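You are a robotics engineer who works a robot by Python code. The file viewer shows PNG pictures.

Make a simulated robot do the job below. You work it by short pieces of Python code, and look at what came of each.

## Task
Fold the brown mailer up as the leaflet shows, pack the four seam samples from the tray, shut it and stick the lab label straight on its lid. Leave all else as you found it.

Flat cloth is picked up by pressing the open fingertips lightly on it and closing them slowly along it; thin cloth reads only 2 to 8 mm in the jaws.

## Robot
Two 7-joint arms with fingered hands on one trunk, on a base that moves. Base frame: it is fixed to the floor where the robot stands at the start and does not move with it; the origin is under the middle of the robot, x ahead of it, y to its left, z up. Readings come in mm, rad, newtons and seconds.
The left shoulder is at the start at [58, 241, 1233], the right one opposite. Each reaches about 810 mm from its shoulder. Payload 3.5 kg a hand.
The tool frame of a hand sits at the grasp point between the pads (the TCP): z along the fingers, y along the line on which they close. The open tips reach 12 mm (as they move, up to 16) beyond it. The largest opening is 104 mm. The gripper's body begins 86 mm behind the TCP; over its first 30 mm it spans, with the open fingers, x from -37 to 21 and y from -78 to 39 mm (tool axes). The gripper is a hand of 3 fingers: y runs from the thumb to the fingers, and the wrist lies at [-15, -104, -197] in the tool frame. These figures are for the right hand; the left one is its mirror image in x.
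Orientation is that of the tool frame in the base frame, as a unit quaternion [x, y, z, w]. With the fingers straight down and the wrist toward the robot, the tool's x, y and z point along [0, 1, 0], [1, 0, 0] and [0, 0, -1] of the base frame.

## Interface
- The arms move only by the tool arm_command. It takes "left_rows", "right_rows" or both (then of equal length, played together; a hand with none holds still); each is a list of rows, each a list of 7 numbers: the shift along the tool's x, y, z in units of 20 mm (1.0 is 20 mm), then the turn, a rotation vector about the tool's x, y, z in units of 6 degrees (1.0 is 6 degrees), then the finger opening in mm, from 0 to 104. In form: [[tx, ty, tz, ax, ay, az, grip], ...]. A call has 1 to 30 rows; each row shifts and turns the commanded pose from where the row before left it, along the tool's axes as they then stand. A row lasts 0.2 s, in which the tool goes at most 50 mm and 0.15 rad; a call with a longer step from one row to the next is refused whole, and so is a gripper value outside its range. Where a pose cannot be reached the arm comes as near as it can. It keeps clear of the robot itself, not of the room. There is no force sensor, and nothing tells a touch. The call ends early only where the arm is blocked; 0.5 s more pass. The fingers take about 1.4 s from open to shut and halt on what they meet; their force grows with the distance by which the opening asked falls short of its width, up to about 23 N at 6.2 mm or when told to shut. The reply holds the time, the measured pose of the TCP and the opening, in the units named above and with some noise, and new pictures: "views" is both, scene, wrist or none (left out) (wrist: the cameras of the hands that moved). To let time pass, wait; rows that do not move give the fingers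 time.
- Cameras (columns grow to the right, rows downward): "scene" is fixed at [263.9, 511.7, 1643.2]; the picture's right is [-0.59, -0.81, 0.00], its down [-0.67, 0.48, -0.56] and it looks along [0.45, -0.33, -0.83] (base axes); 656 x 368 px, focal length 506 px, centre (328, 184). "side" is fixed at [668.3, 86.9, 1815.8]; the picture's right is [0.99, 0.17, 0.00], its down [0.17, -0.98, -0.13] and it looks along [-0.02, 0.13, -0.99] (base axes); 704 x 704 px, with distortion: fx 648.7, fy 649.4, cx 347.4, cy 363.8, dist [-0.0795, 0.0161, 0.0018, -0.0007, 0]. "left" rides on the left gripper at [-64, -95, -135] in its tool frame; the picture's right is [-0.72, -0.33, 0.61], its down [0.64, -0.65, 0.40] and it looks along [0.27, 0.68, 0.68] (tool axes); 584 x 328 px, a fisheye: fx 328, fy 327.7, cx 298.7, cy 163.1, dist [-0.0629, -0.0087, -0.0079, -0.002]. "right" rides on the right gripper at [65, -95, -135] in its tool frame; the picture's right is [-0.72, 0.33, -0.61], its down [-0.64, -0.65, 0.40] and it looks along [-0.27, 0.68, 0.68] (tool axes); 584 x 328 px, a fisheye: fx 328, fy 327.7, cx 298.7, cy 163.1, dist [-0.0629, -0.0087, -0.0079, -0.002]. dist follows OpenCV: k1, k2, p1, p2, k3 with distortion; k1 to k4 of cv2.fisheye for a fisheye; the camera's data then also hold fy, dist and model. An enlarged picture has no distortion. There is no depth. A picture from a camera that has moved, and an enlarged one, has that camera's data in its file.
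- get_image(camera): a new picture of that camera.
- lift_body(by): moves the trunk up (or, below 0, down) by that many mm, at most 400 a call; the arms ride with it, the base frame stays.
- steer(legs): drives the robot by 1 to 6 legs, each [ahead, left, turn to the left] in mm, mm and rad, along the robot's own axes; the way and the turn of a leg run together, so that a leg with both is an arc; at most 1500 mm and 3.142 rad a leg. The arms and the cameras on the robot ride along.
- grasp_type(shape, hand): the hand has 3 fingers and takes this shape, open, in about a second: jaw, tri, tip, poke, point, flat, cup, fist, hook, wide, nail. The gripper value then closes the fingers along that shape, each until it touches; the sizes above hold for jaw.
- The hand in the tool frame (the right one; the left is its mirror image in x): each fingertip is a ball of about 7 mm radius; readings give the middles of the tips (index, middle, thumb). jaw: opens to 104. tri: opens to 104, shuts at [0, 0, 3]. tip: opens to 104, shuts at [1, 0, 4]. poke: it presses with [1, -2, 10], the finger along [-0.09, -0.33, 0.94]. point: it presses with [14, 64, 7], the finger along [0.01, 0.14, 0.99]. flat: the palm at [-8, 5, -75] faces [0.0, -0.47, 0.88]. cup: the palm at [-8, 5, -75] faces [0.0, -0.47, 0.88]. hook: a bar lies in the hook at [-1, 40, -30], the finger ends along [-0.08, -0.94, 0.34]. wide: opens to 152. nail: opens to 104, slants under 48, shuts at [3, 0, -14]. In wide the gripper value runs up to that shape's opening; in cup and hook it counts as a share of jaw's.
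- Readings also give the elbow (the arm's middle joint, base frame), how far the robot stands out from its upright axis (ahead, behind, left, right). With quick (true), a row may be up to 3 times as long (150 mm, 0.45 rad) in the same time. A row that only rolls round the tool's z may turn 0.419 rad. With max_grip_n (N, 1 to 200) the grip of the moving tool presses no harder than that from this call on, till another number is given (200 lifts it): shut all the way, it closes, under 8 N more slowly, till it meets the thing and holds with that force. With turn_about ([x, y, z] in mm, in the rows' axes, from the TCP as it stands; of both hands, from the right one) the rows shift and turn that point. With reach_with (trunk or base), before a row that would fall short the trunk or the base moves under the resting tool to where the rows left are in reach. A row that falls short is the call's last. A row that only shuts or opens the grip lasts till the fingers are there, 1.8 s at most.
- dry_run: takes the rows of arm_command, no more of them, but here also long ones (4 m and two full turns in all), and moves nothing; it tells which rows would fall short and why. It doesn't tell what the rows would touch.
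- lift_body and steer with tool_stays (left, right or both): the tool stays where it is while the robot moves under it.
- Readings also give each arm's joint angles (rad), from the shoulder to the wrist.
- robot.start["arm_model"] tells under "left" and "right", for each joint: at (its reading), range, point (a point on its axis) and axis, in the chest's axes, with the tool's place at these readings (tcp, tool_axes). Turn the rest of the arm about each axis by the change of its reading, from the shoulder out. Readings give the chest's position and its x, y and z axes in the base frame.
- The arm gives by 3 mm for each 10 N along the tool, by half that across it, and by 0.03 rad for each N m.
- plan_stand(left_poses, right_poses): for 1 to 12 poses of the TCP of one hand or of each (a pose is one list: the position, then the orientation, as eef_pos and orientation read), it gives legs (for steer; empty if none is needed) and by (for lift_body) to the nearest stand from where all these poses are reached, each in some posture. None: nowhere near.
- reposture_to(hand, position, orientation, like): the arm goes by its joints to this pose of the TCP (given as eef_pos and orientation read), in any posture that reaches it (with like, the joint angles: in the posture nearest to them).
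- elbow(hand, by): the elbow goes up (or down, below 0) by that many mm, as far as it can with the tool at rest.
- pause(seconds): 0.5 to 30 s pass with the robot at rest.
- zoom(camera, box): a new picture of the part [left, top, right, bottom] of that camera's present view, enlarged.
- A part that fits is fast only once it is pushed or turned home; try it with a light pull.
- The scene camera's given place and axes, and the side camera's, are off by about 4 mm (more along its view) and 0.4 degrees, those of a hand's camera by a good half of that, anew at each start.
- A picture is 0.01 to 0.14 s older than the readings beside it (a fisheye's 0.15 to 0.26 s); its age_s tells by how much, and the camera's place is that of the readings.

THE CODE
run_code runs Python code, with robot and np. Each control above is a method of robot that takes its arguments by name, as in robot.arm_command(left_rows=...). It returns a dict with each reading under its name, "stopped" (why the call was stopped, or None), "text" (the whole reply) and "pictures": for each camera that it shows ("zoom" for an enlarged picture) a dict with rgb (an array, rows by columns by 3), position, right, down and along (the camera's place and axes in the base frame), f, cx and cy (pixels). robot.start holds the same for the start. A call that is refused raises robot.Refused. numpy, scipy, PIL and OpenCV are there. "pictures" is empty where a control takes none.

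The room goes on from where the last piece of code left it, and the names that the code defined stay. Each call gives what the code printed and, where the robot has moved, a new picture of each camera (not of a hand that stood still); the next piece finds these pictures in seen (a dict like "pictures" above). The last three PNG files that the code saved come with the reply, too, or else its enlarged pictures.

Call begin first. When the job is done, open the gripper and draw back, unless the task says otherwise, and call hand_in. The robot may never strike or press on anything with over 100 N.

Request:
begin()

```text
The code runs in /workdir/runs/start0.
time: 0.0
left_eef_pos: [364.9, 347.0, 1037.4]
left_orientation: [0.707, 0.707, 0.0, 0.0]
left_grip_width: 103.8
left_shape: jaw
left_fingertips: [[-5.7, 58.0, 3.8], [10.5, 59.7, 4.1], [0.0, -59.4, 1.2]]
left_joint angles: [0.056, 0.991, 0.365, 2.51, 0.988, -1.691, 0.599]
left_elbow: [78.9, 499.2, 1075.2]
right_eef_pos: [558.5, -96.2, 979.8]
right_orientation: [0.707, 0.707, 0.0, 0.0]
right_grip_width: 103.9
right_shape: jaw
right_fingertips: [[5.7, 58.2, 2.8], [-11.2, 59.0, 3.5], [0.2, -59.6, 2.2]]
right_joint angles: [1.08, 0.377, -0.958, 1.728, 0.483, -1.611, 0.942]
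right_elbow: [306.6, -331.2, 1083.8]
trunk travel left (down, up): [-329.0, 425.0]
robot x, y, heading: [-1.5, 1.1, 0.001]
stands out: [635.0, 240.0, 576.0, 401.0]
chest position: [38.3, -0.3, 1235.5]
chest axes: [[0.9944, 0.0, -0.1054], [0.0, 1.0, 0.0], [0.1054, 0.0, 0.9944]]
at 0 s; pictures: scene, right, left, side
```

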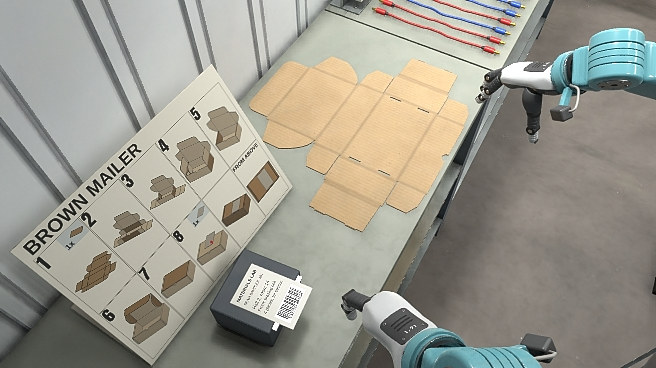

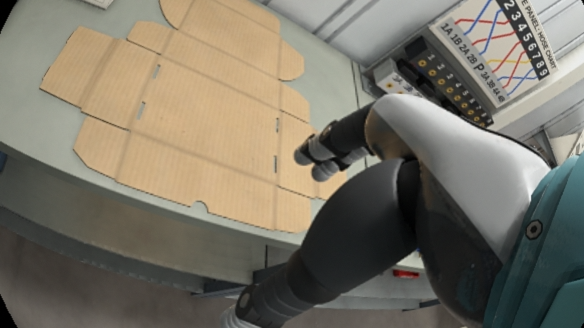

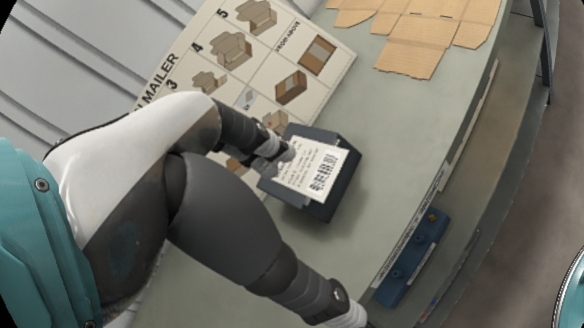

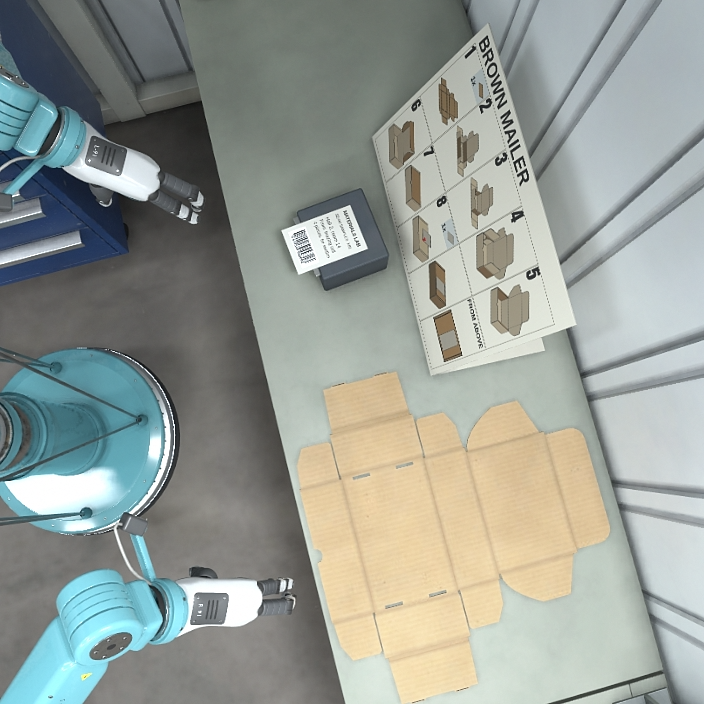

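```python
from PIL import Image
import json
print({k:(v if k not in('pictures','text') else None) for k,v in robot.start.items()})
r=robot.zoom(camera='scene',box=[0,50,310,368])
print(r['pictures']['zoom']['rgb'].shape)
Image.fromarray(r['pictures']['zoom']['rgb']).save('a.png')
r=robot.zoom(camera='side',box=[360,20,590,380])
print(r['pictures']['zoom']['rgb'].shape)
Image.fromarray(r['pictures']['zoom']['rgb']).rotate(90,expand=True).save('b.png')
print(r['text'])
```

```text
{'stopped': None, 'text': None, 'time': 0.0, 'left_eef_pos': [364.9, 347.0, 1037.4], 'left_orientation': [0.707, 0.707, 0.0, 0.0], 'left_grip_width': 103.8, 'left_shape': 'jaw', 'left_fingertips': [[-5.7, 58.0, 3.8], [10.5, 59.7, 4.1], [0.0, -59.4, 1.2]], 'left_joint angles': [0.056, 0.991, 0.365, 2.51, 0.988, -1.691, 0.599], 'left_elbow': [78.9, 499.2, 1075.2], 'right_eef_pos': [558.5, -96.2, 979.8], 'right_orientation': [0.707, 0.707, 0.0, 0.0], 'right_grip_width': 103.9, 'right_shape': 'jaw', 'right_fingertips': [[5.7, 58.2, 2.8], [-11.2, 59.0, 3.5], [0.2, -59.6, 2.2]], 'right_joint angles': [1.08, 0.377, -0.958, 1.728, 0.483, -1.611, 0.942], 'right_elbow': [306.6, -331.2, 1083.8], 'trunk travel left (down, up)': [-329.0, 425.0], 'robot x, y, heading': [-1.5, 1.1, 0.001], 'stands out': [635.0, 240.0, 576.0, 401.0], 'chest position': [38.3, -0.3, 1235.5], 'chest axes': [[0.9944, 0.0, -0.1054], [0.0, 1.0, 0.0], [0.1054, 0.0, 0.9944]], 'pictures': None, 'arm_model': {'left': {'at': [0.05585, 0.99117, 0.3646, 2.50978, 0.98768, -1.6921, 0.59917], 'range': [[-1.15192, 2.96706], [-0.40143, 2.56563], [-2.56563, 2.56563], [0.03491, 2.51327], [-2.86234, 2.86234], [-2.00713, 2.00713], [-3.00197, 3.00197]], 'point': [[20.0, 173.5, 0.0], [20.0, 240.5, 0.0], [22.8, 316.2, -49.5], [55.5, 498.5, -154.9], [123.3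, 467.3, -98.3], [221.1, 361.3, 24.4], [258.6, 361.3, -15.8]], 'axis': [[0.0, -1.0, 0.0], [0.9984, 0.0, 0.0558], [-0.0306, -0.8367, 0.5468], [0.3996, -0.5117, -0.7606], [-0.5164, 0.5599, -0.648], [-0.4122, -0.8258, -0.385], [-0.6826, 0.0, 0.7308]], 'slides': [False, False, False, False, False, False, False], 'tcp': [345.7, 346.2, -160.8], 'tool_axes': [[0.0001, 1.0, 0.0], [0.9944, -0.0001, 0.1054], [0.1054, 0.0, -0.9944]]}, 'right': {'at': [1.08018, 0.37647, -0.95801, 1.72753, 0.48328, -1.61129, 0.94318], 'range': [[-1.15192, 2.96706], [-0.40143, 2.56563], [-2.56563, 2.56563], [0.03491, 2.51327], [-2.86234, 2.86234], [-2.00713, 2.00713], [-3.00197, 3.00197]], 'point': [[20.0, -173.5, 0.0], [20.0, -240.5, 0.0], [94.2, -273.8, -39.7], [282.8, -329.5, -121.7], [344.3, -264.5, -94.2], [420.3, -111.4, -12.9], [457.8, -111.4, -53.1]], 'axis': [[0.0, -1.0, 0.0], [-0.4712, 0.0, -0.882], [0.8203, -0.3676, -0.4382], [0.199, -0.5349, 0.8211], [0.4017, 0.8088, 0.4295], [0.5916, -0.5872, 0.5524], [0.6822, -0.0006, -0.7312]], 'slides': [False, False, False, False, False, False, False], 'tcp': [544.9, -96.4, -198.1], 'tool_axes': [[0.0004, 1.0, -0.0004], [0.9945, -0.0004, 0.1048], [0.1048, -0.0004, -0.9945]]}}}
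(368, 656, 3)
(704, 704, 3)
1.89 times; it has an f, cx and cy of its own
at 0 s; pictures: a.png, b.png
```

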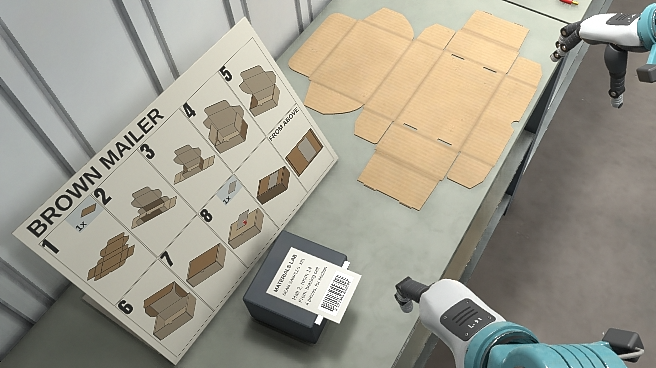

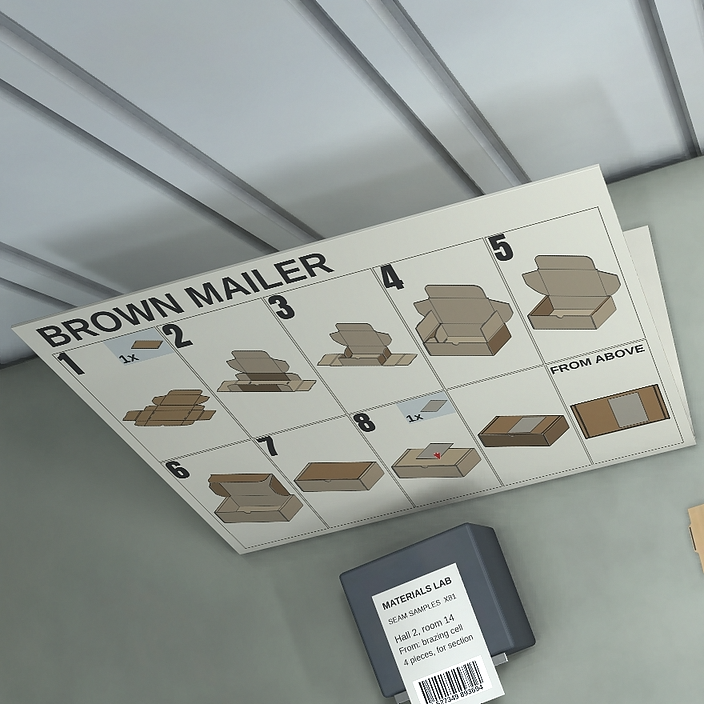

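```python
def Z(cam,box,name,rot=0):
    r=robot.zoom(camera=cam,box=box)
    p=r['pictures']['zoom']
    im=Image.fromarray(p['rgb'])
    if rot: im=im.rotate(rot,expand=True)
    im.save(name)
    return p
Z('side',[420,55,530,165],'a.png',90)
Z('side',[440,145,550,255],'b.png',90)
Z('side',[450,230,560,340],'c.png',90)
```

```text
at 0 s; pictures: a.png, b.png, c.png
```

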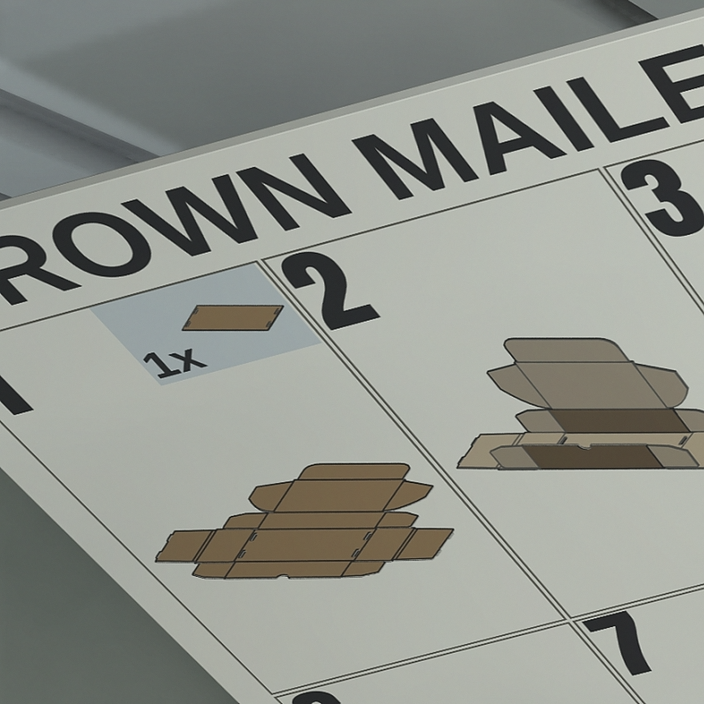

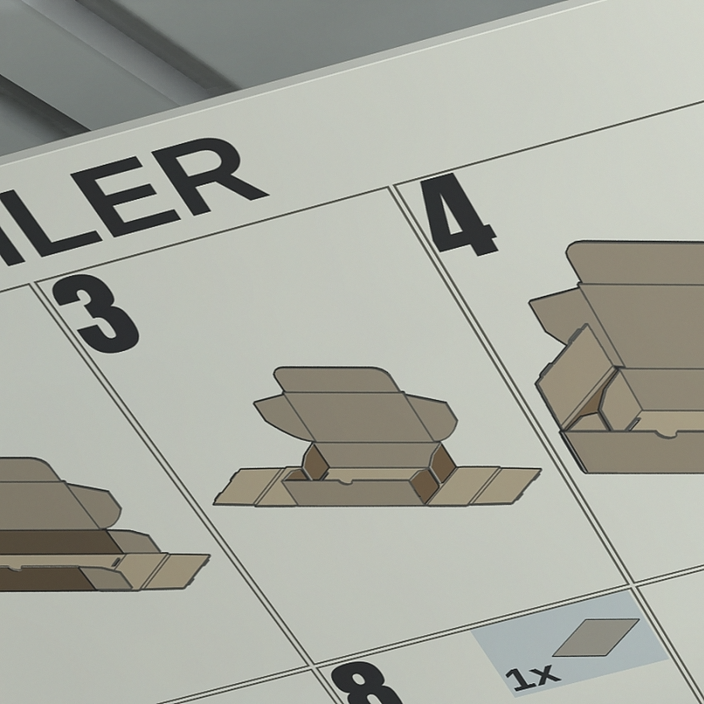

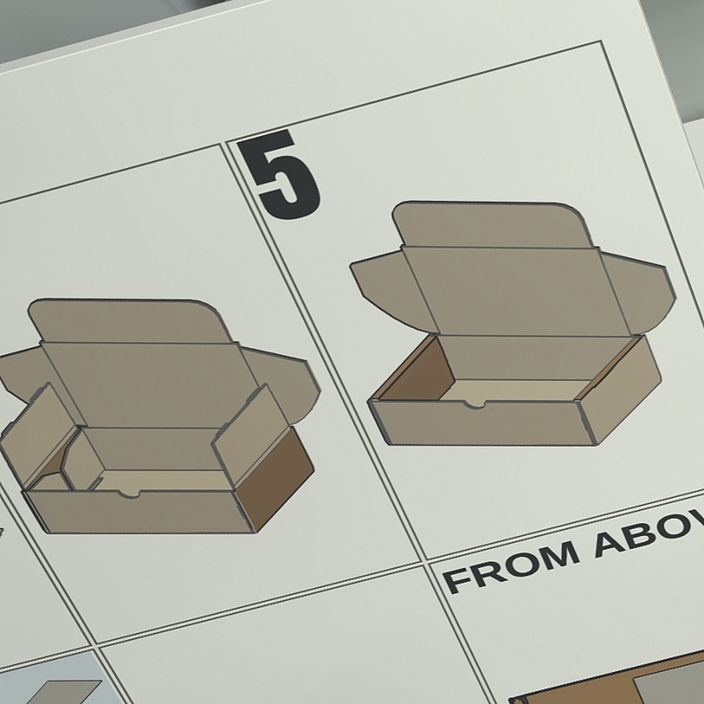

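```python
Z('side',[360,105,470,215],'a.png',90)
Z('side',[385,190,495,300],'b.png',90)
Z('side',[400,270,510,380],'c.png',90)
```

```text
at 0 s; pictures: a.png, b.png, c.png
```

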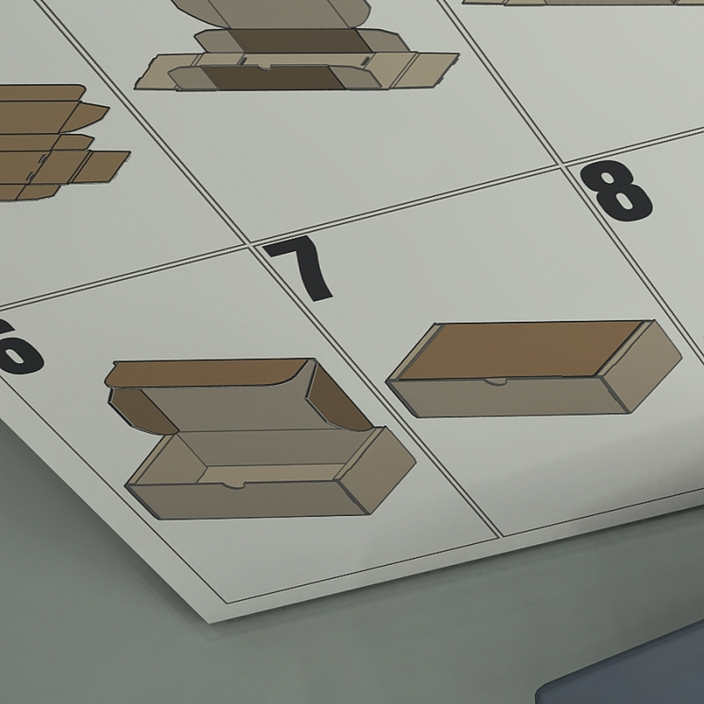

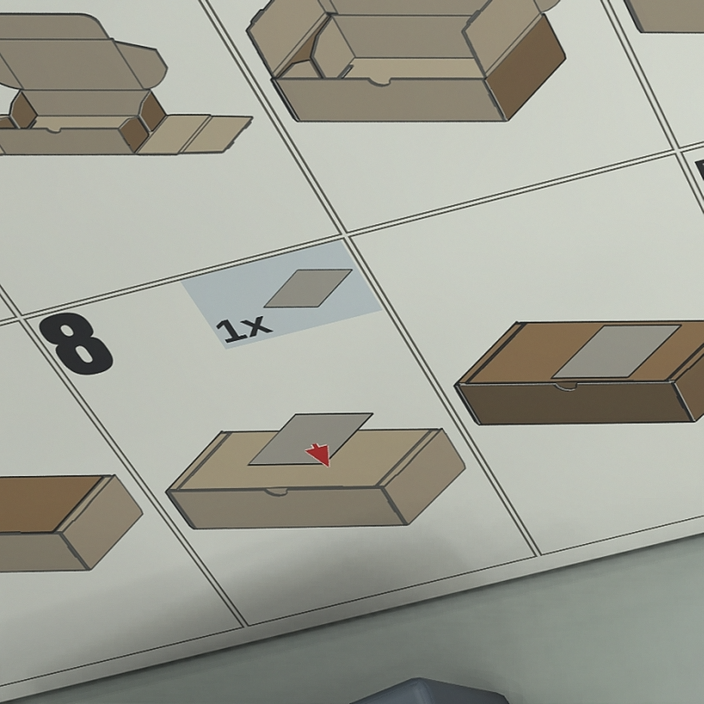

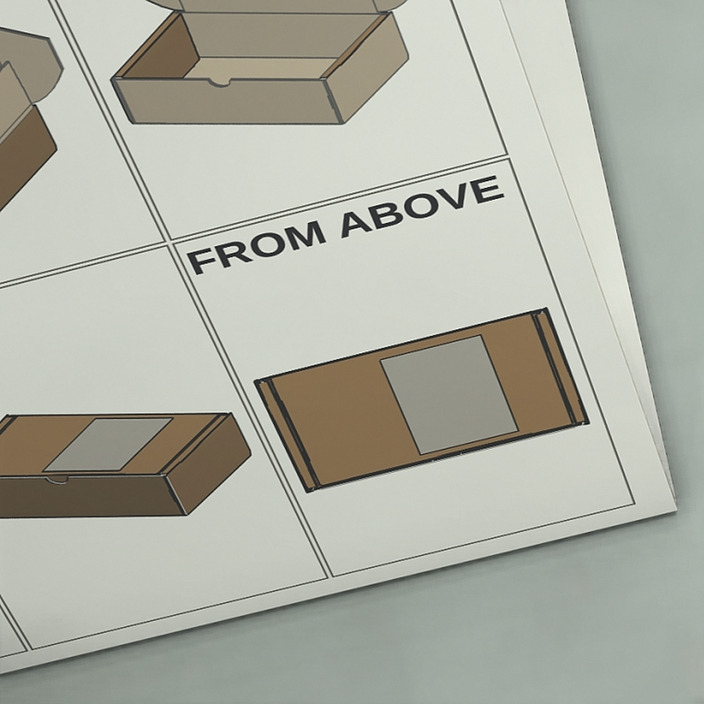

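```python
pA=Z('side',[280,360,624,704],'a.png')
pB=Z('scene',[240,40,480,240],'b.png')
pC=Z('side',[150,0,350,200],'c.png')
for p in (pA,pB): print({k:v for k,v in p.items() if k!='rgb'})
print({k:v for k,v in robot.start['pictures']['side'].items() if k!='rgb'})
print({k:v for k,v in robot.start['pictures']['left'].items() if k!='rgb'})
```

```text
{'position': array([ 668.3,   86.9, 1815.8]), 'right': array([0.9859, 0.1671, 0.    ]), 'down': array([ 0.1656, -0.9769, -0.1349]), 'along': array([-0.0225,  0.133 , -0.9909]), 'f': 1285.8, 'cx': 136.0, 'cy': 8.1, 'age_s': 0.033}
{'position': array([ 263.9,  511.7, 1643.2]), 'right': array([-0.5857, -0.8105,  0.    ]), 'down': array([-0.6708,  0.4848, -0.5612]), 'along': array([ 0.4549, -0.3287, -0.8277]), 'f': 930.2, 'cx': 269.1, 'cy': 265.0, 'age_s': 0.029}
{'position': array([ 668.3,   86.9, 1815.8]), 'right': array([0.9859, 0.1671, 0.    ]), 'down': array([ 0.1656, -0.9769, -0.1349]), 'along': array([-0.0225,  0.133 , -0.9909]), 'f': 648.7, 'cx': 347.4, 'cy': 363.8, 'fy': 649.4, 'dist': array([-0.0795,  0.0161,  0.0018, -0.0007,  0.    ]), 'model': 'radial', 'age_s': 0.033}
{'position': array([ 270.6,  282.3, 1175. ]), 'right': array([-0.3269, -0.7203, -0.6119]), 'down': array([-0.6526,  0.6403, -0.4052]), 'along': array([ 0.6836,  0.2669, -0.6793]), 'f': 328.0, 'cx': 298.7, 'cy': 163.1, 'fy': 327.7, 'dist': array([-0.0629, -0.0087, -0.0079, -0.002 ]), 'model': 'fisheye', 'age_s': 0.214}
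at 0 s; pictures: a.png, b.png, c.png
```

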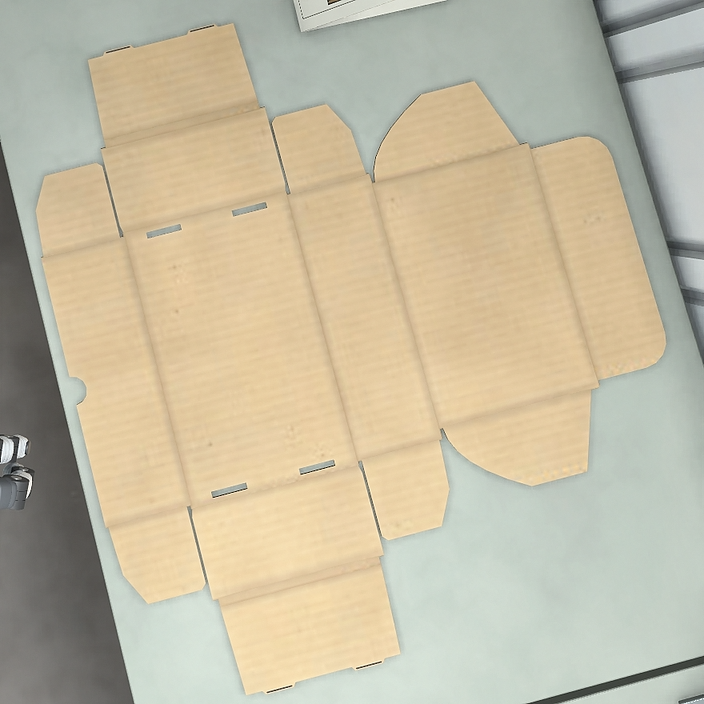

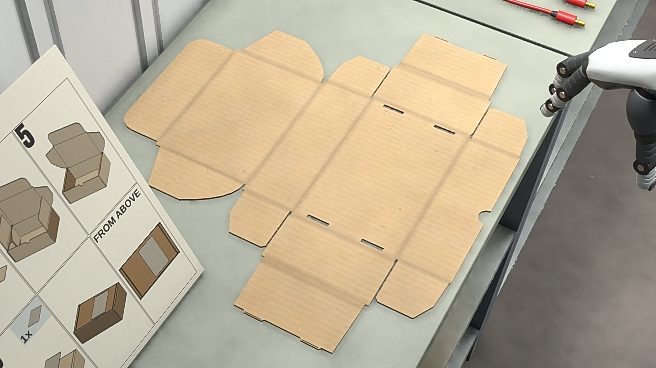

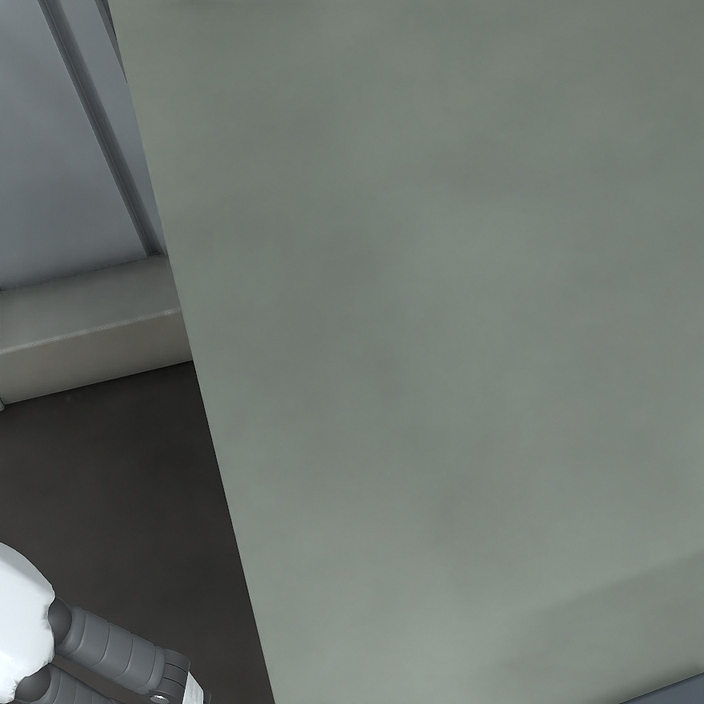

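```python
import cv2
from scipy.spatial.transform import Rotation as Rot
np.set_printoptions(precision=1,suppress=True,linewidth=150)
def ray(p,u,v):
    f=p['f'];fy=p.get('fy',f)
    K=np.array([[f,0,p['cx']],[0,fy,p['cy']],[0,0,1.]])
    if 'dist' in p and p.get('model')=='fisheye':
        x,y=cv2.fisheye.undistortPoints(np.array([[[u,v]]],float),K,np.array(p['dist'],float))[0,0]
    elif 'dist' in p:
        x,y=cv2.undistortPoints(np.array([[[u,v]]],float),K,np.array(p['dist'],float))[0,0]
    else:
        x,y=(u-p['cx'])/f,(v-p['cy'])/fy
    d=np.array(p['right'])*x+np.array(p['down'])*y+np.array(p['along'])
    return np.array(p['position'],float),d/np.linalg.norm(d)
def onz(p,u,v,z):
    o,d=ray(p,u,v); return o+d*(z-o[2])/d[2]
def tri(*obs):
    A=np.zeros((3,3));b=np.zeros(3);rs=[]
    for p,u,v in obs:
        o,d=ray(p,u,v);M=np.eye(3)-np.outer(d,d);A+=M;b+=M@o;rs.append((o,M))
    X=np.linalg.solve(A,b)
    return X,max(np.linalg.norm(M@(X-o)) for o,M in rs)
def proj(p,X):
    X=np.atleast_2d(np.array(X,float))-np.array(p['position'])
    c=np.stack([X@np.array(p['right']),X@np.array(p['down']),X@np.array(p['along'])],1)
    f=p['f'];fy=p.get('fy',f)
    K=np.array([[f,0,p['cx']],[0,fy,p['cy']],[0,0,1.]])
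    if 'dist' in p and p.get('model')=='fisheye':
        return cv2.fisheye.projectPoints(c[None],np.zeros(3),np.zeros(3),K,np.array(p['dist'],float))[0][0]
    if 'dist' in p:
        return cv2.projectPoints(c,np.zeros(3),np.zeros(3),K,np.array(p['dist'],float))[0][:,0]
    return np.stack([c[:,0]/c[:,2]*f+p['cx'],c[:,1]/c[:,2]*fy+p['cy']],1)
for a,b in [((164,231),(372,244)),((249,209),(318,220)),((229,490),(444,129)),((317,467),(393,109)),((89,59),(332,353)),((233,23),(234,305)),((246,694),(506,65)),((400,654),(423,33)),((527,143),(158,146)),((598,385),(237,51))]:
    print(tri((pA,*a),(pB,*b)))
```

```text
(array([696.7,  53.2, 772.8]), np.float64(0.03819923515500789))
(array([761.2,  81.8, 771.3]), np.float64(0.03273534503055547))
(array([ 780.2, -133.7,  772.5]), np.float64(1.1760686193069518))
(array([ 845.7, -105.7,  769.9]), np.float64(1.144601435213494))
(array([612.9, 178.5, 771.7]), np.float64(1.249830277569062))
(array([724.4, 227.8, 769.3]), np.float64(0.9132947269138443))
(array([ 817.6, -279. ,  770.7]), np.float64(2.3054510604724845))
(array([ 929.8, -231.3,  769.5]), np.float64(2.0497617974915765))
(array([975.5, 170.8, 764. ]), np.float64(1.5919900554651234))
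(array([1057.3,   -8.3,  762.4]), np.float64(0.2948493776537566))
at 0 s; pictures: none, as the robot has not moved
```

```python
a=onz(pA,89,59,770);b=onz(pA,246,694,770);c=onz(pA,233,23,770);d=onz(pA,400,654,770)
ey=(a-b+c-d);ey/=np.linalg.norm(ey);ex=np.array([ey[1],-ey[0],0]);print(ex*1000,np.degrees(np.arctan2(ex[1],ex[0])))
O=(a+b+c+d)/4;print(O)
def rect(p,O,ex,xr,yr,s=2,z=None,grid=20):
    # top view: image up = +ex, image left = +ey
    ey=np.array([-ex[1],ex[0],0])
    X=np.arange(xr[1],xr[0],-1/s);Y=np.arange(yr[1],yr[0],-1/s)
    P=O[None,None]+X[:,None,None]*ex+Y[None,:,None]*ey
    if z is not None:P[...,2]=z
    uv=proj(p,P.reshape(-1,3)).reshape(len(X),len(Y),2).astype(np.float32)
    im=cv2.remap(p['rgb'],uv[...,0],uv[...,1],cv2.INTER_CUBIC)
    im=np.ascontiguousarray(im)
    if grid:
        for x in range(int(np.ceil(xr[0]/grid))*grid,int(xr[1]),grid):
            r=int((xr[1]-x)*s);cv2.line(im,(0,r),(8,r),(255,0,0),1);cv2.putText(im,str(x),(10,r+4),0,0.35,(255,0,0),1)
            for y in range(int(np.ceil(yr[0]/grid))*grid,int(yr[1]),grid):
                cv2.circle(im,(int((yr[1]-y)*s),r),1,(0,0,255),-1)
        for y in range(int(np.ceil(yr[0]/grid))*grid,int(yr[1]),grid):
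            cc=int((yr[1]-y)*s);cv2.line(im,(cc,0),(cc,8),(255,0,0),1);cv2.putText(im,str(y),(cc-12,20),0,0.35,(255,0,0),1)
    return im
Image.fromarray(rect(pA,O,ex,(-160,340),(-290,290),2)).save('a.png')
S=robot.start['pictures']['side']
Image.fromarray(rect(S,O,ex,(-900,500),(-400,1100),0.7,grid=100)).save('b.png')
```

```text
[915.3 402.9   0. ] 23.75679291983532
[770.8 -26.4 770. ]
at 0 s; pictures: a.png, b.png
```

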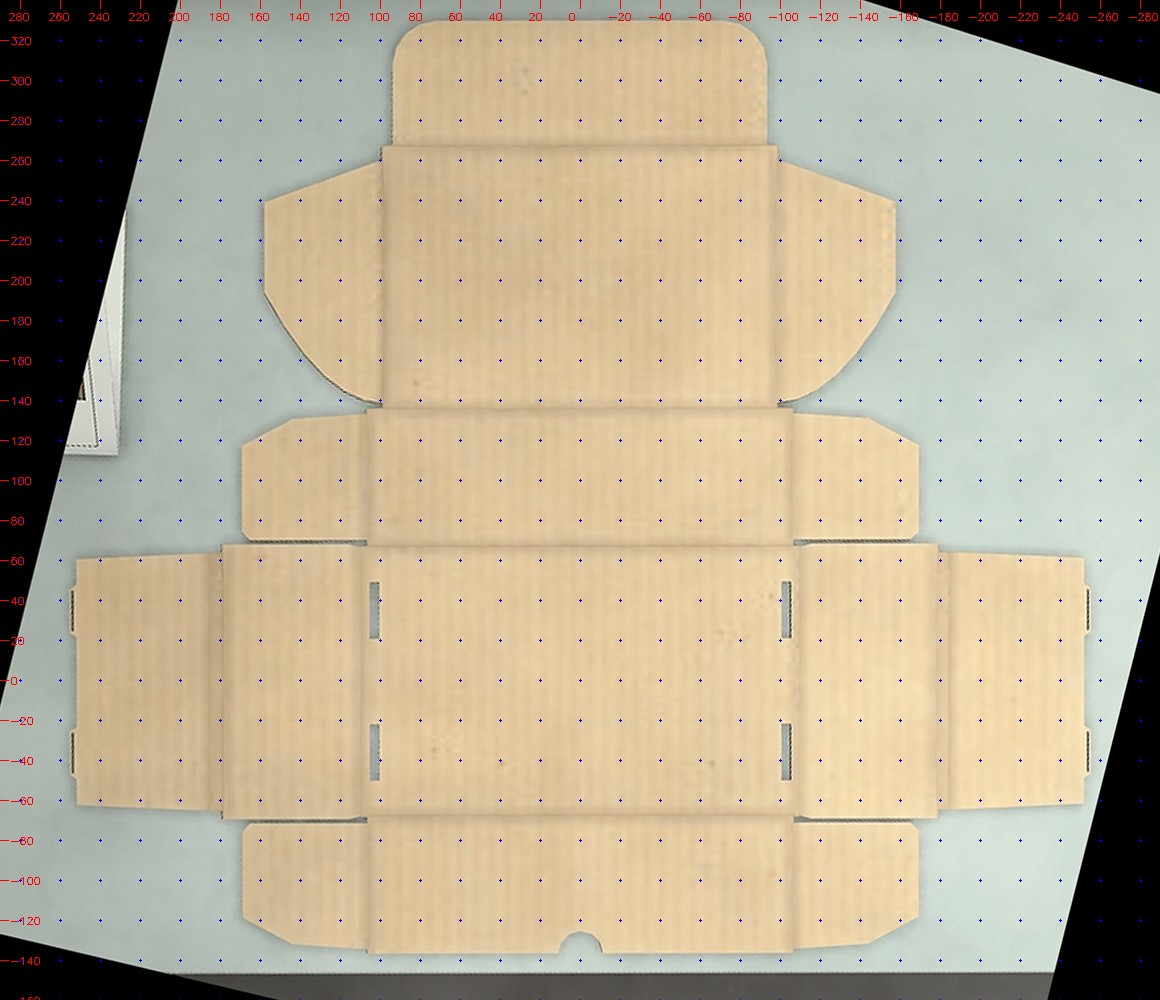

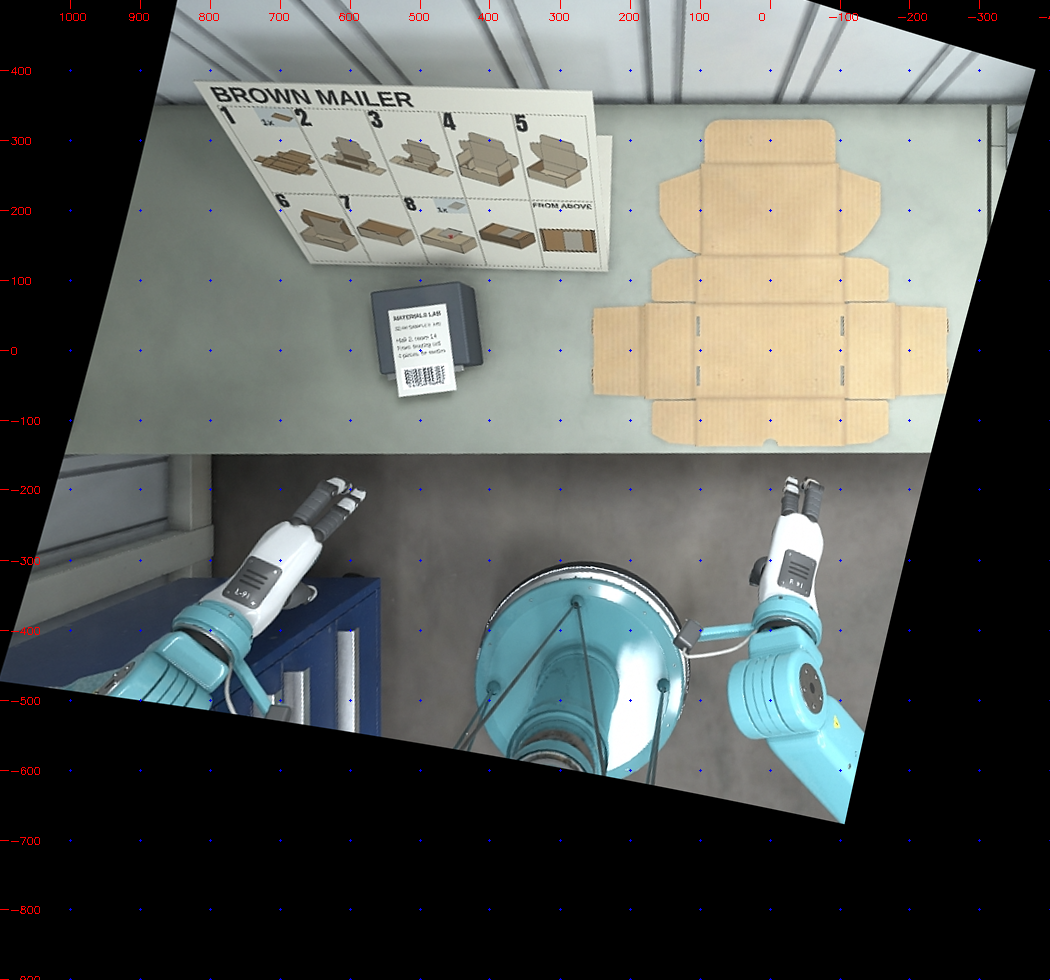

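```python
from scipy.spatial.transform import Slerp
TH=np.arctan2(ex[1],ex[0])
RT=Rot.from_euler('z',TH); OT=np.array([O[0],O[1],0.])
def T2B(p): return OT+RT.apply(np.array(p,float))
def B2T(p): return RT.inv().apply(np.array(p,float)-OT)
last=dict(robot.start)
cmd={}
def upd(r):
    global last
    for k,v in r.items():
        if v is not None or k=='stopped': last[k]=v
    return r
def meas(h):
    return B2T(last[h+'_eef_pos']), RT.inv()*Rot.from_quat(last[h+'_orientation'])
def sync(h=None):
    for hh in ([h] if h else ['left','right']):
        p,R=meas(hh); g=cmd[hh][2] if hh in cmd else 104.
        cmd[hh]=(p,R,g)
sync()
DOWN=Rot.from_quat([0.70710678,0.70710678,0,0])
def Rz(d): return Rot.from_euler('z',d,degrees=True)
def Ry(d): return Rot.from_euler('y',d,degrees=True)
def Rx(d): return Rot.from_euler('x',d,degrees=True)
def interp(a,b,n):
    out=[]
    dv=(a[1].inv()*b[1]).as_rotvec()
    for i in range(1,n+1):
        t=i/n
        out.append((a[0]+(b[0]-a[0])*t,a[1]*Rot.from_rotvec(dv*t),a[2]+(b[2]-a[2])*t))
    return out
def nsteps(a,b,v,w):
    return max(1,int(np.ceil(np.linalg.norm(b[0]-a[0])/v-1e-6)),int(np.ceil((a[1].inv()*b[1]).magnitude()/w-1e-6)))
def fill(prev,wp):
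    p,R,g=(list(wp)+[None,None])[:3]
    return (prev[0] if p is None else np.array(p,float),prev[1] if R is None else R,prev[2] if g is None else float(g))
def torows(start,poses):
    rows=[];p,R,_=start
    for q,Q,g in poses:
        t=R.inv().apply(q-p)/20;a=np.degrees((R.inv()*Q).as_rotvec())/6
        rows.append([*map(float,t),*map(float,a),float(np.clip(g,0,152))]);p,R=q,Q
    return rows
def status(hs=('left','right')):
    for h in hs:
        p,R=meas(h);c=cmd[h]
        print(h,'pos',p,'err',p-c[0],'rot err deg',np.degrees((R*c[1].inv()).as_rotvec()),'grip',last[h+'_grip_width'],'J',np.round(last[h+'_joint angles'],2).tolist())
def plan(L=None,R=None,v=35,w=0.13):
    W={h:x for h,x in (('left',L),('right',R)) if x is not None}
    n=max(len(x) for x in W.values())
    cur={h:cmd[h] for h in W};P={h:[] for h in W}
    for i in range(n):
        nx={h:(fill(cur[h],W[h][i]) if i<len(W[h]) else cur[h]) for h in W}
        k=max(nsteps(cur[h],nx[h],v,w) for h in W)
        for h in W: P[h]+=interp(cur[h],nx[h],k)
        cur=nx
    return P
def go(L=None,R=None,v=35,w=0.13,show=True,**kw):
    P=plan(L,R,v,w);N=len(next(iter(P.values())))
    ok=True
    for i in range(0,N,30):
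        args={h+'_rows':torows(cmd[h],P[h][i:i+30]) for h in P}
        r=upd(robot.arm_command(**args,**kw))
        for h in P: cmd[h]=P[h][min(i+30,N)-1]
        if r['stopped']:
            print('STOPPED:',r['stopped']);print(r['text'][:900]);ok=False
            for h in P: sync(h)
            break
    if show: status(P.keys())
    return ok
def dry(L=None,R=None):
    W={h:x for h,x in (('left',L),('right',R)) if x is not None}
    args={}
    for h in W:
        cur=cmd[h];ps=[]
        for wp in W[h]: cur=fill(cur,wp);ps.append(cur)
        args[h+'_rows']=torows(cmd[h],ps)
    r=robot.dry_run(**args);print(r['text']);return r
def pic(cam,name=None):
    r=robot.get_image(camera=cam);p=r['pictures'][cam]
    if name: Image.fromarray(p['rgb']).save(name)
    return p
status()
p,R,g=cmd['left']
dry(L=[(p+[0,0,100],Rz(55)*R)])
```

```text
left pos [-221.   505.3 1037.4] err [0. 0. 0.] rot err deg [0. 0. 0.] grip 103.8 J [0.06, 0.99, 0.36, 2.51, 0.99, -1.69, 0.6]
right pos [-222.4   21.6  979.8] err [0. 0. 0.] rot err deg [0. 0. 0.] grip 103.9 J [1.08, 0.38, -0.96, 1.73, 0.48, -1.61, 0.94]
left hand would fall short: row 1 (row 1: joint 4 at its end (1 is at the shoulder); short by 96.0 mm and 0.925 rad; another posture of the arm reaches the last pose; with reach_with the robot looks for a place from which the rows are in reach)
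left fingertips at the last pose, as now bent (base frame): [[403.0, 390.0, 1135.0], [390.0, 401.0, 1134.0], [331.0, 298.0, 1136.0]]
at 0 s; pictures: scene, side
```

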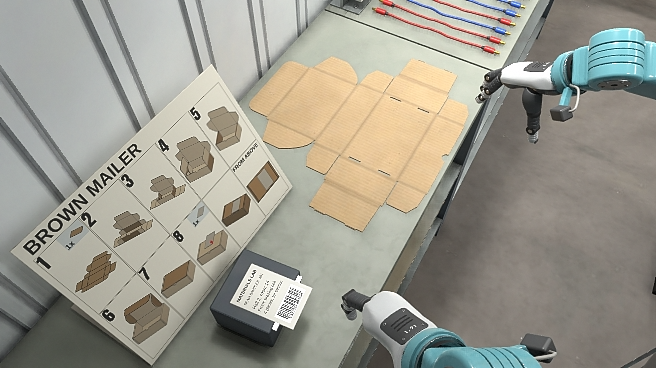

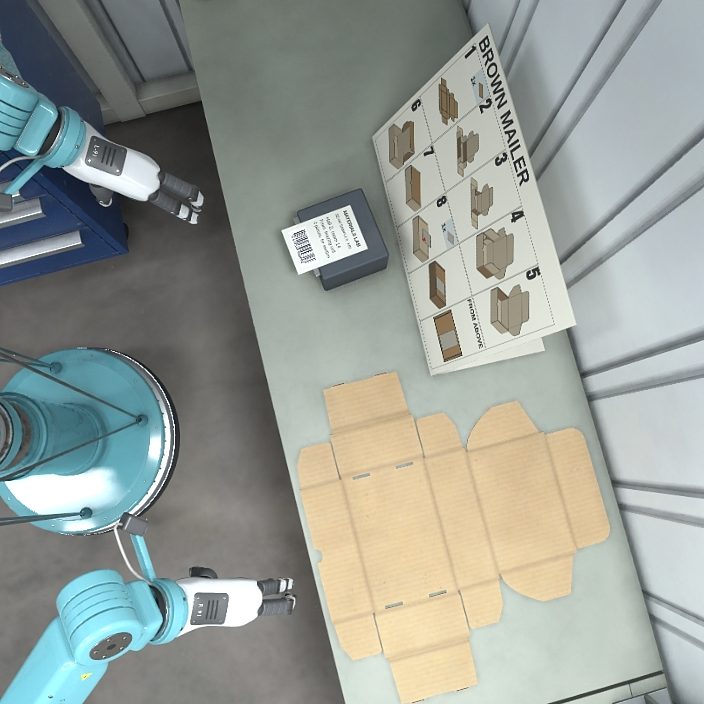

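```python
p,R,g=cmd['left']
r=dry(L=[([-150,720,1130],Rz(50)*R)])
if 'fall short' not in r['text']:
    go(L=[([-150,720,1130],Rz(50)*R)])
```

```text
every row is in reach
left fingertips at the last pose, as now bent (base frame): [[385.0, 612.0, 1128.0], [373.0, 624.0, 1127.0], [305.0, 526.0, 1129.0]]
left pos [-148.5  720.7 1130.5] err [1.5 0.7 0.5] rot err deg [-0.   0.5 -0.2] grip 103.8 J [-0.21, 1.23, 0.95, 2.06, 0.94, -1.89, 0.83]
at 2 s; pictures: scene, left, side
```

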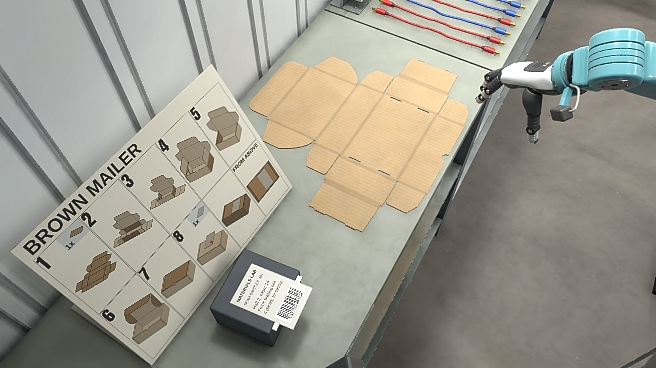

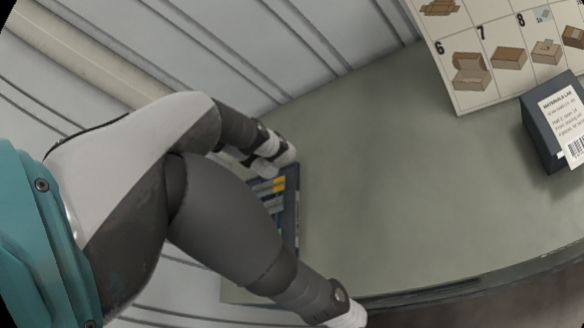

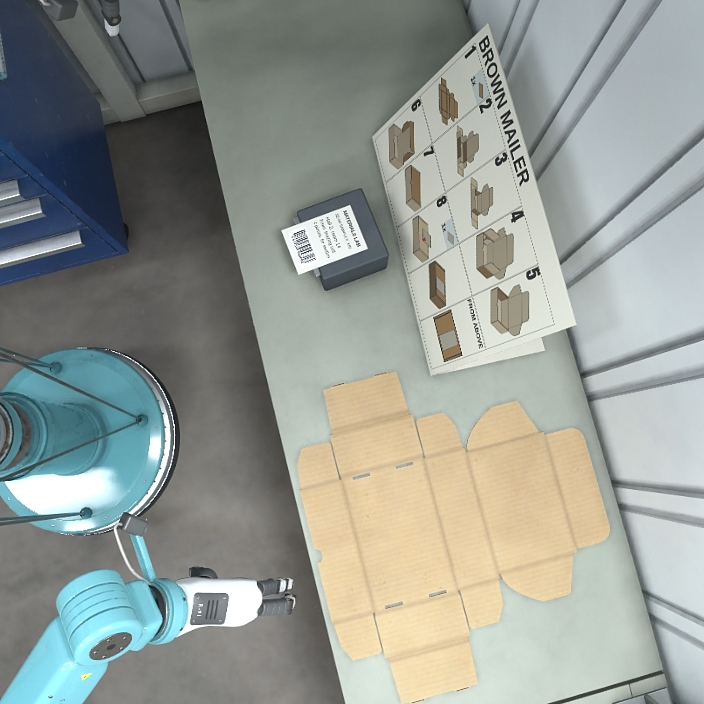

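```python
pl=seen['left'];print(B2T(onz(pl,298,163,790)),B2T(onz(pl,298,255,790)),B2T(onz(pl,221,301,770)))
p,R,g=cmd['left']
wp=[([-150,850,1100],Rz(35)*R)]
r=dry(L=wp)
if 'fall short' not in r['text']:
    go(L=wp)
```

```text
[ 140.8 1002.6  790. ] [-60.6 997.2 790. ] [-146.7 1241.9  770. ]
every row is in reach
left fingertips at the last pose, as now bent (base frame): [[302.0, 748.0, 1098.0], [285.0, 750.0, 1097.0], [286.0, 632.0, 1099.0]]
left pos [-149.   850.7 1101.2] err [1.  0.7 1.2] rot err deg [-0.4  0.  -0.2] grip 103.8 J [-0.25, 1.19, 0.97, 1.77, 0.6, -1.93, 1.01]
at 4 s; pictures: scene, left, side
```

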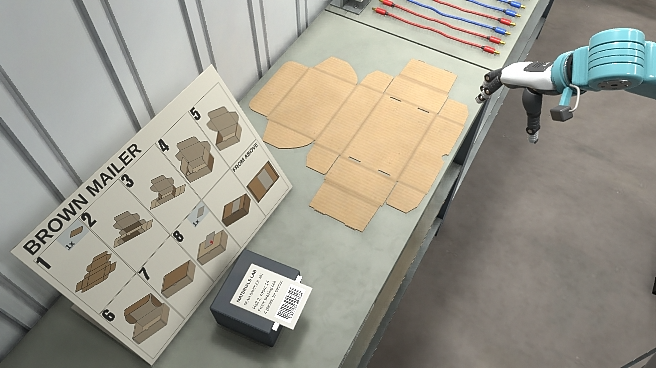

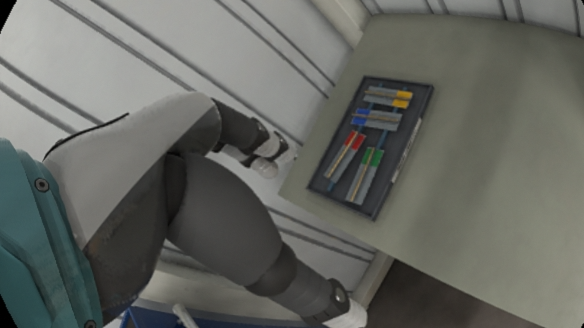

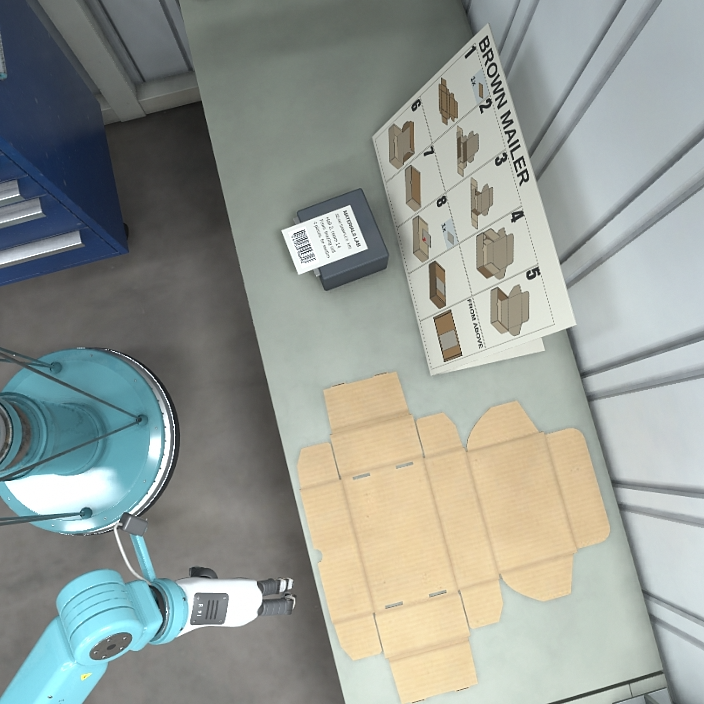

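```python
pT=Z('left',[270,65,470,230],'a.png')
def top(p,xr,yr,z,s=2,grid=20,name=None):
    im=rect(p,np.array([OT[0],OT[1],z]),ex,xr,yr,s,grid=grid)
    if name: Image.fromarray(im).save(name)
    return im
top(pT,(-150,200),(950,1250),785,2.5,name='b.png');
```

```text
at 4 s; pictures: a.png, b.png
```

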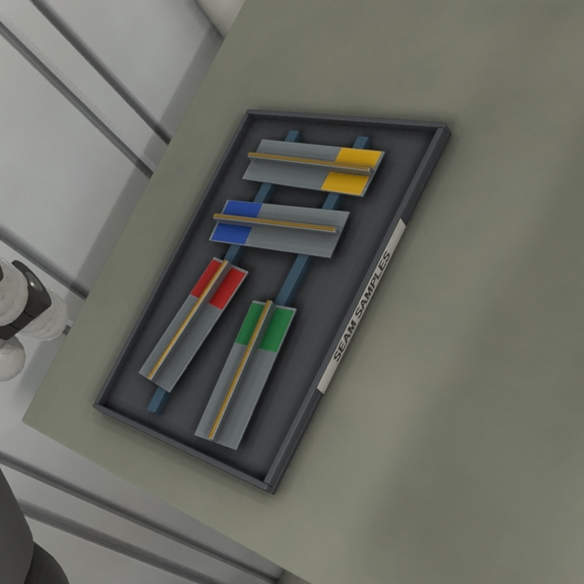

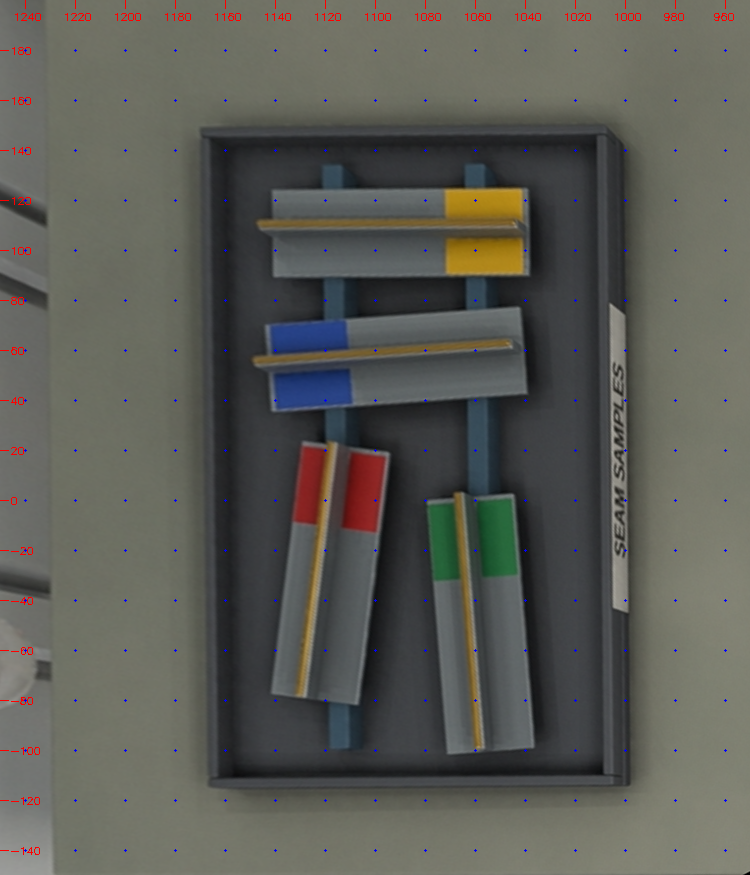

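```python
go(L=[([-150,720,1130],Rz(50)*RT.inv()*DOWN),(B2T([430,260,1040]),RT.inv()*DOWN)])
def base():
    x,y,h=last['robot x, y, heading'];return B2T([x,y,0])[:2],np.degrees(h-TH)
def drive(X,Y,hd=0,**kw):
    (x,y),h=base()
    legs=[]
    if abs(hd-h)>0.7: legs.append([0,0,float(np.radians(hd-h))]);h=hd
    d=Rz(-h).apply([X-x,Y-y,0])
    if np.hypot(d[0],d[1])>2: legs.append([float(d[0]),float(d[1]),0])
    r=upd(robot.steer(legs=legs,**kw));sync()
    print(r['stopped'],base());return r
r=drive(-520,0)
print(r['text'])
status()
```

```text
left pos [-197.3  397.9 1042.3] err [-0.8 -1.5  2.3] rot err deg [ 0.1 -0.1  0.3] grip 103.8 J [-0.61, 2.11, 0.6, 2.38, 1.02, -0.98, 1.47]
None (array([-522.8,   -1. ]), np.float64(0.19284291663309022))
time: 11.0
left_eef_pos: [584.0, 174.3, 1042.7]
left_orientation: [0.547, 0.837, 0.001, -0.001]
left_grip_width: 103.8
left_shape: jaw
left_fingertips: [[-5.7, 58.0, 3.8], [10.5, 59.7, 4.1], [0.0, -59.4, 1.2]]
left_joint angles: [-0.607, 2.11, 0.6, 2.377, 1.018, -0.97, 1.463]
left_elbow: [267.0, 289.2, 1344.8]
right_eef_pos: [844.7, -98.7, 980.3]
right_orientation: [0.546, 0.838, -0.001, -0.001]
right_grip_width: 103.9
right_shape: jaw
right_fingertips: [[5.7, 58.2, 2.8], [-11.2, 59.0, 3.5], [0.2, -59.6, 2.2]]
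right_joint angles: [1.077, 0.377, -0.96, 1.724, 0.482, -1.607, 0.942]
right_elbow: [709.3, -413.8, 1084.0]
trunk travel left (down, up): [-330.0, 424.0]
robot x, y, heading: [292.6, -237.9, 0.418]
stands out: [635.0, 240.0, 564.0, 401.0]
chest position: [330.4, -221.3, 1237.2]
chest axes: [[0.9093, 0.4028, -0.1047], [-0.405, 0.9143, 0.0003], [0.0958, 0.0421, 0.9945]]
left pos [ -90.1  258.9 1042.7] err [0. 0. 0.] rot err deg [0. 0. 0.] grip 103.8 J [-0.61, 2.11, 0.6, 2.38, 1.02, -0.97, 1.46]
right pos [ 38.6 -96.  980.3] err [0. 0. 0.] rot err deg [0. 0. 0.] grip 103.9 J [1.08, 0.38, -0.96, 1.72, 0.48, -1.61, 0.94]
at 11 s; pictures: scene, right, left, side
```

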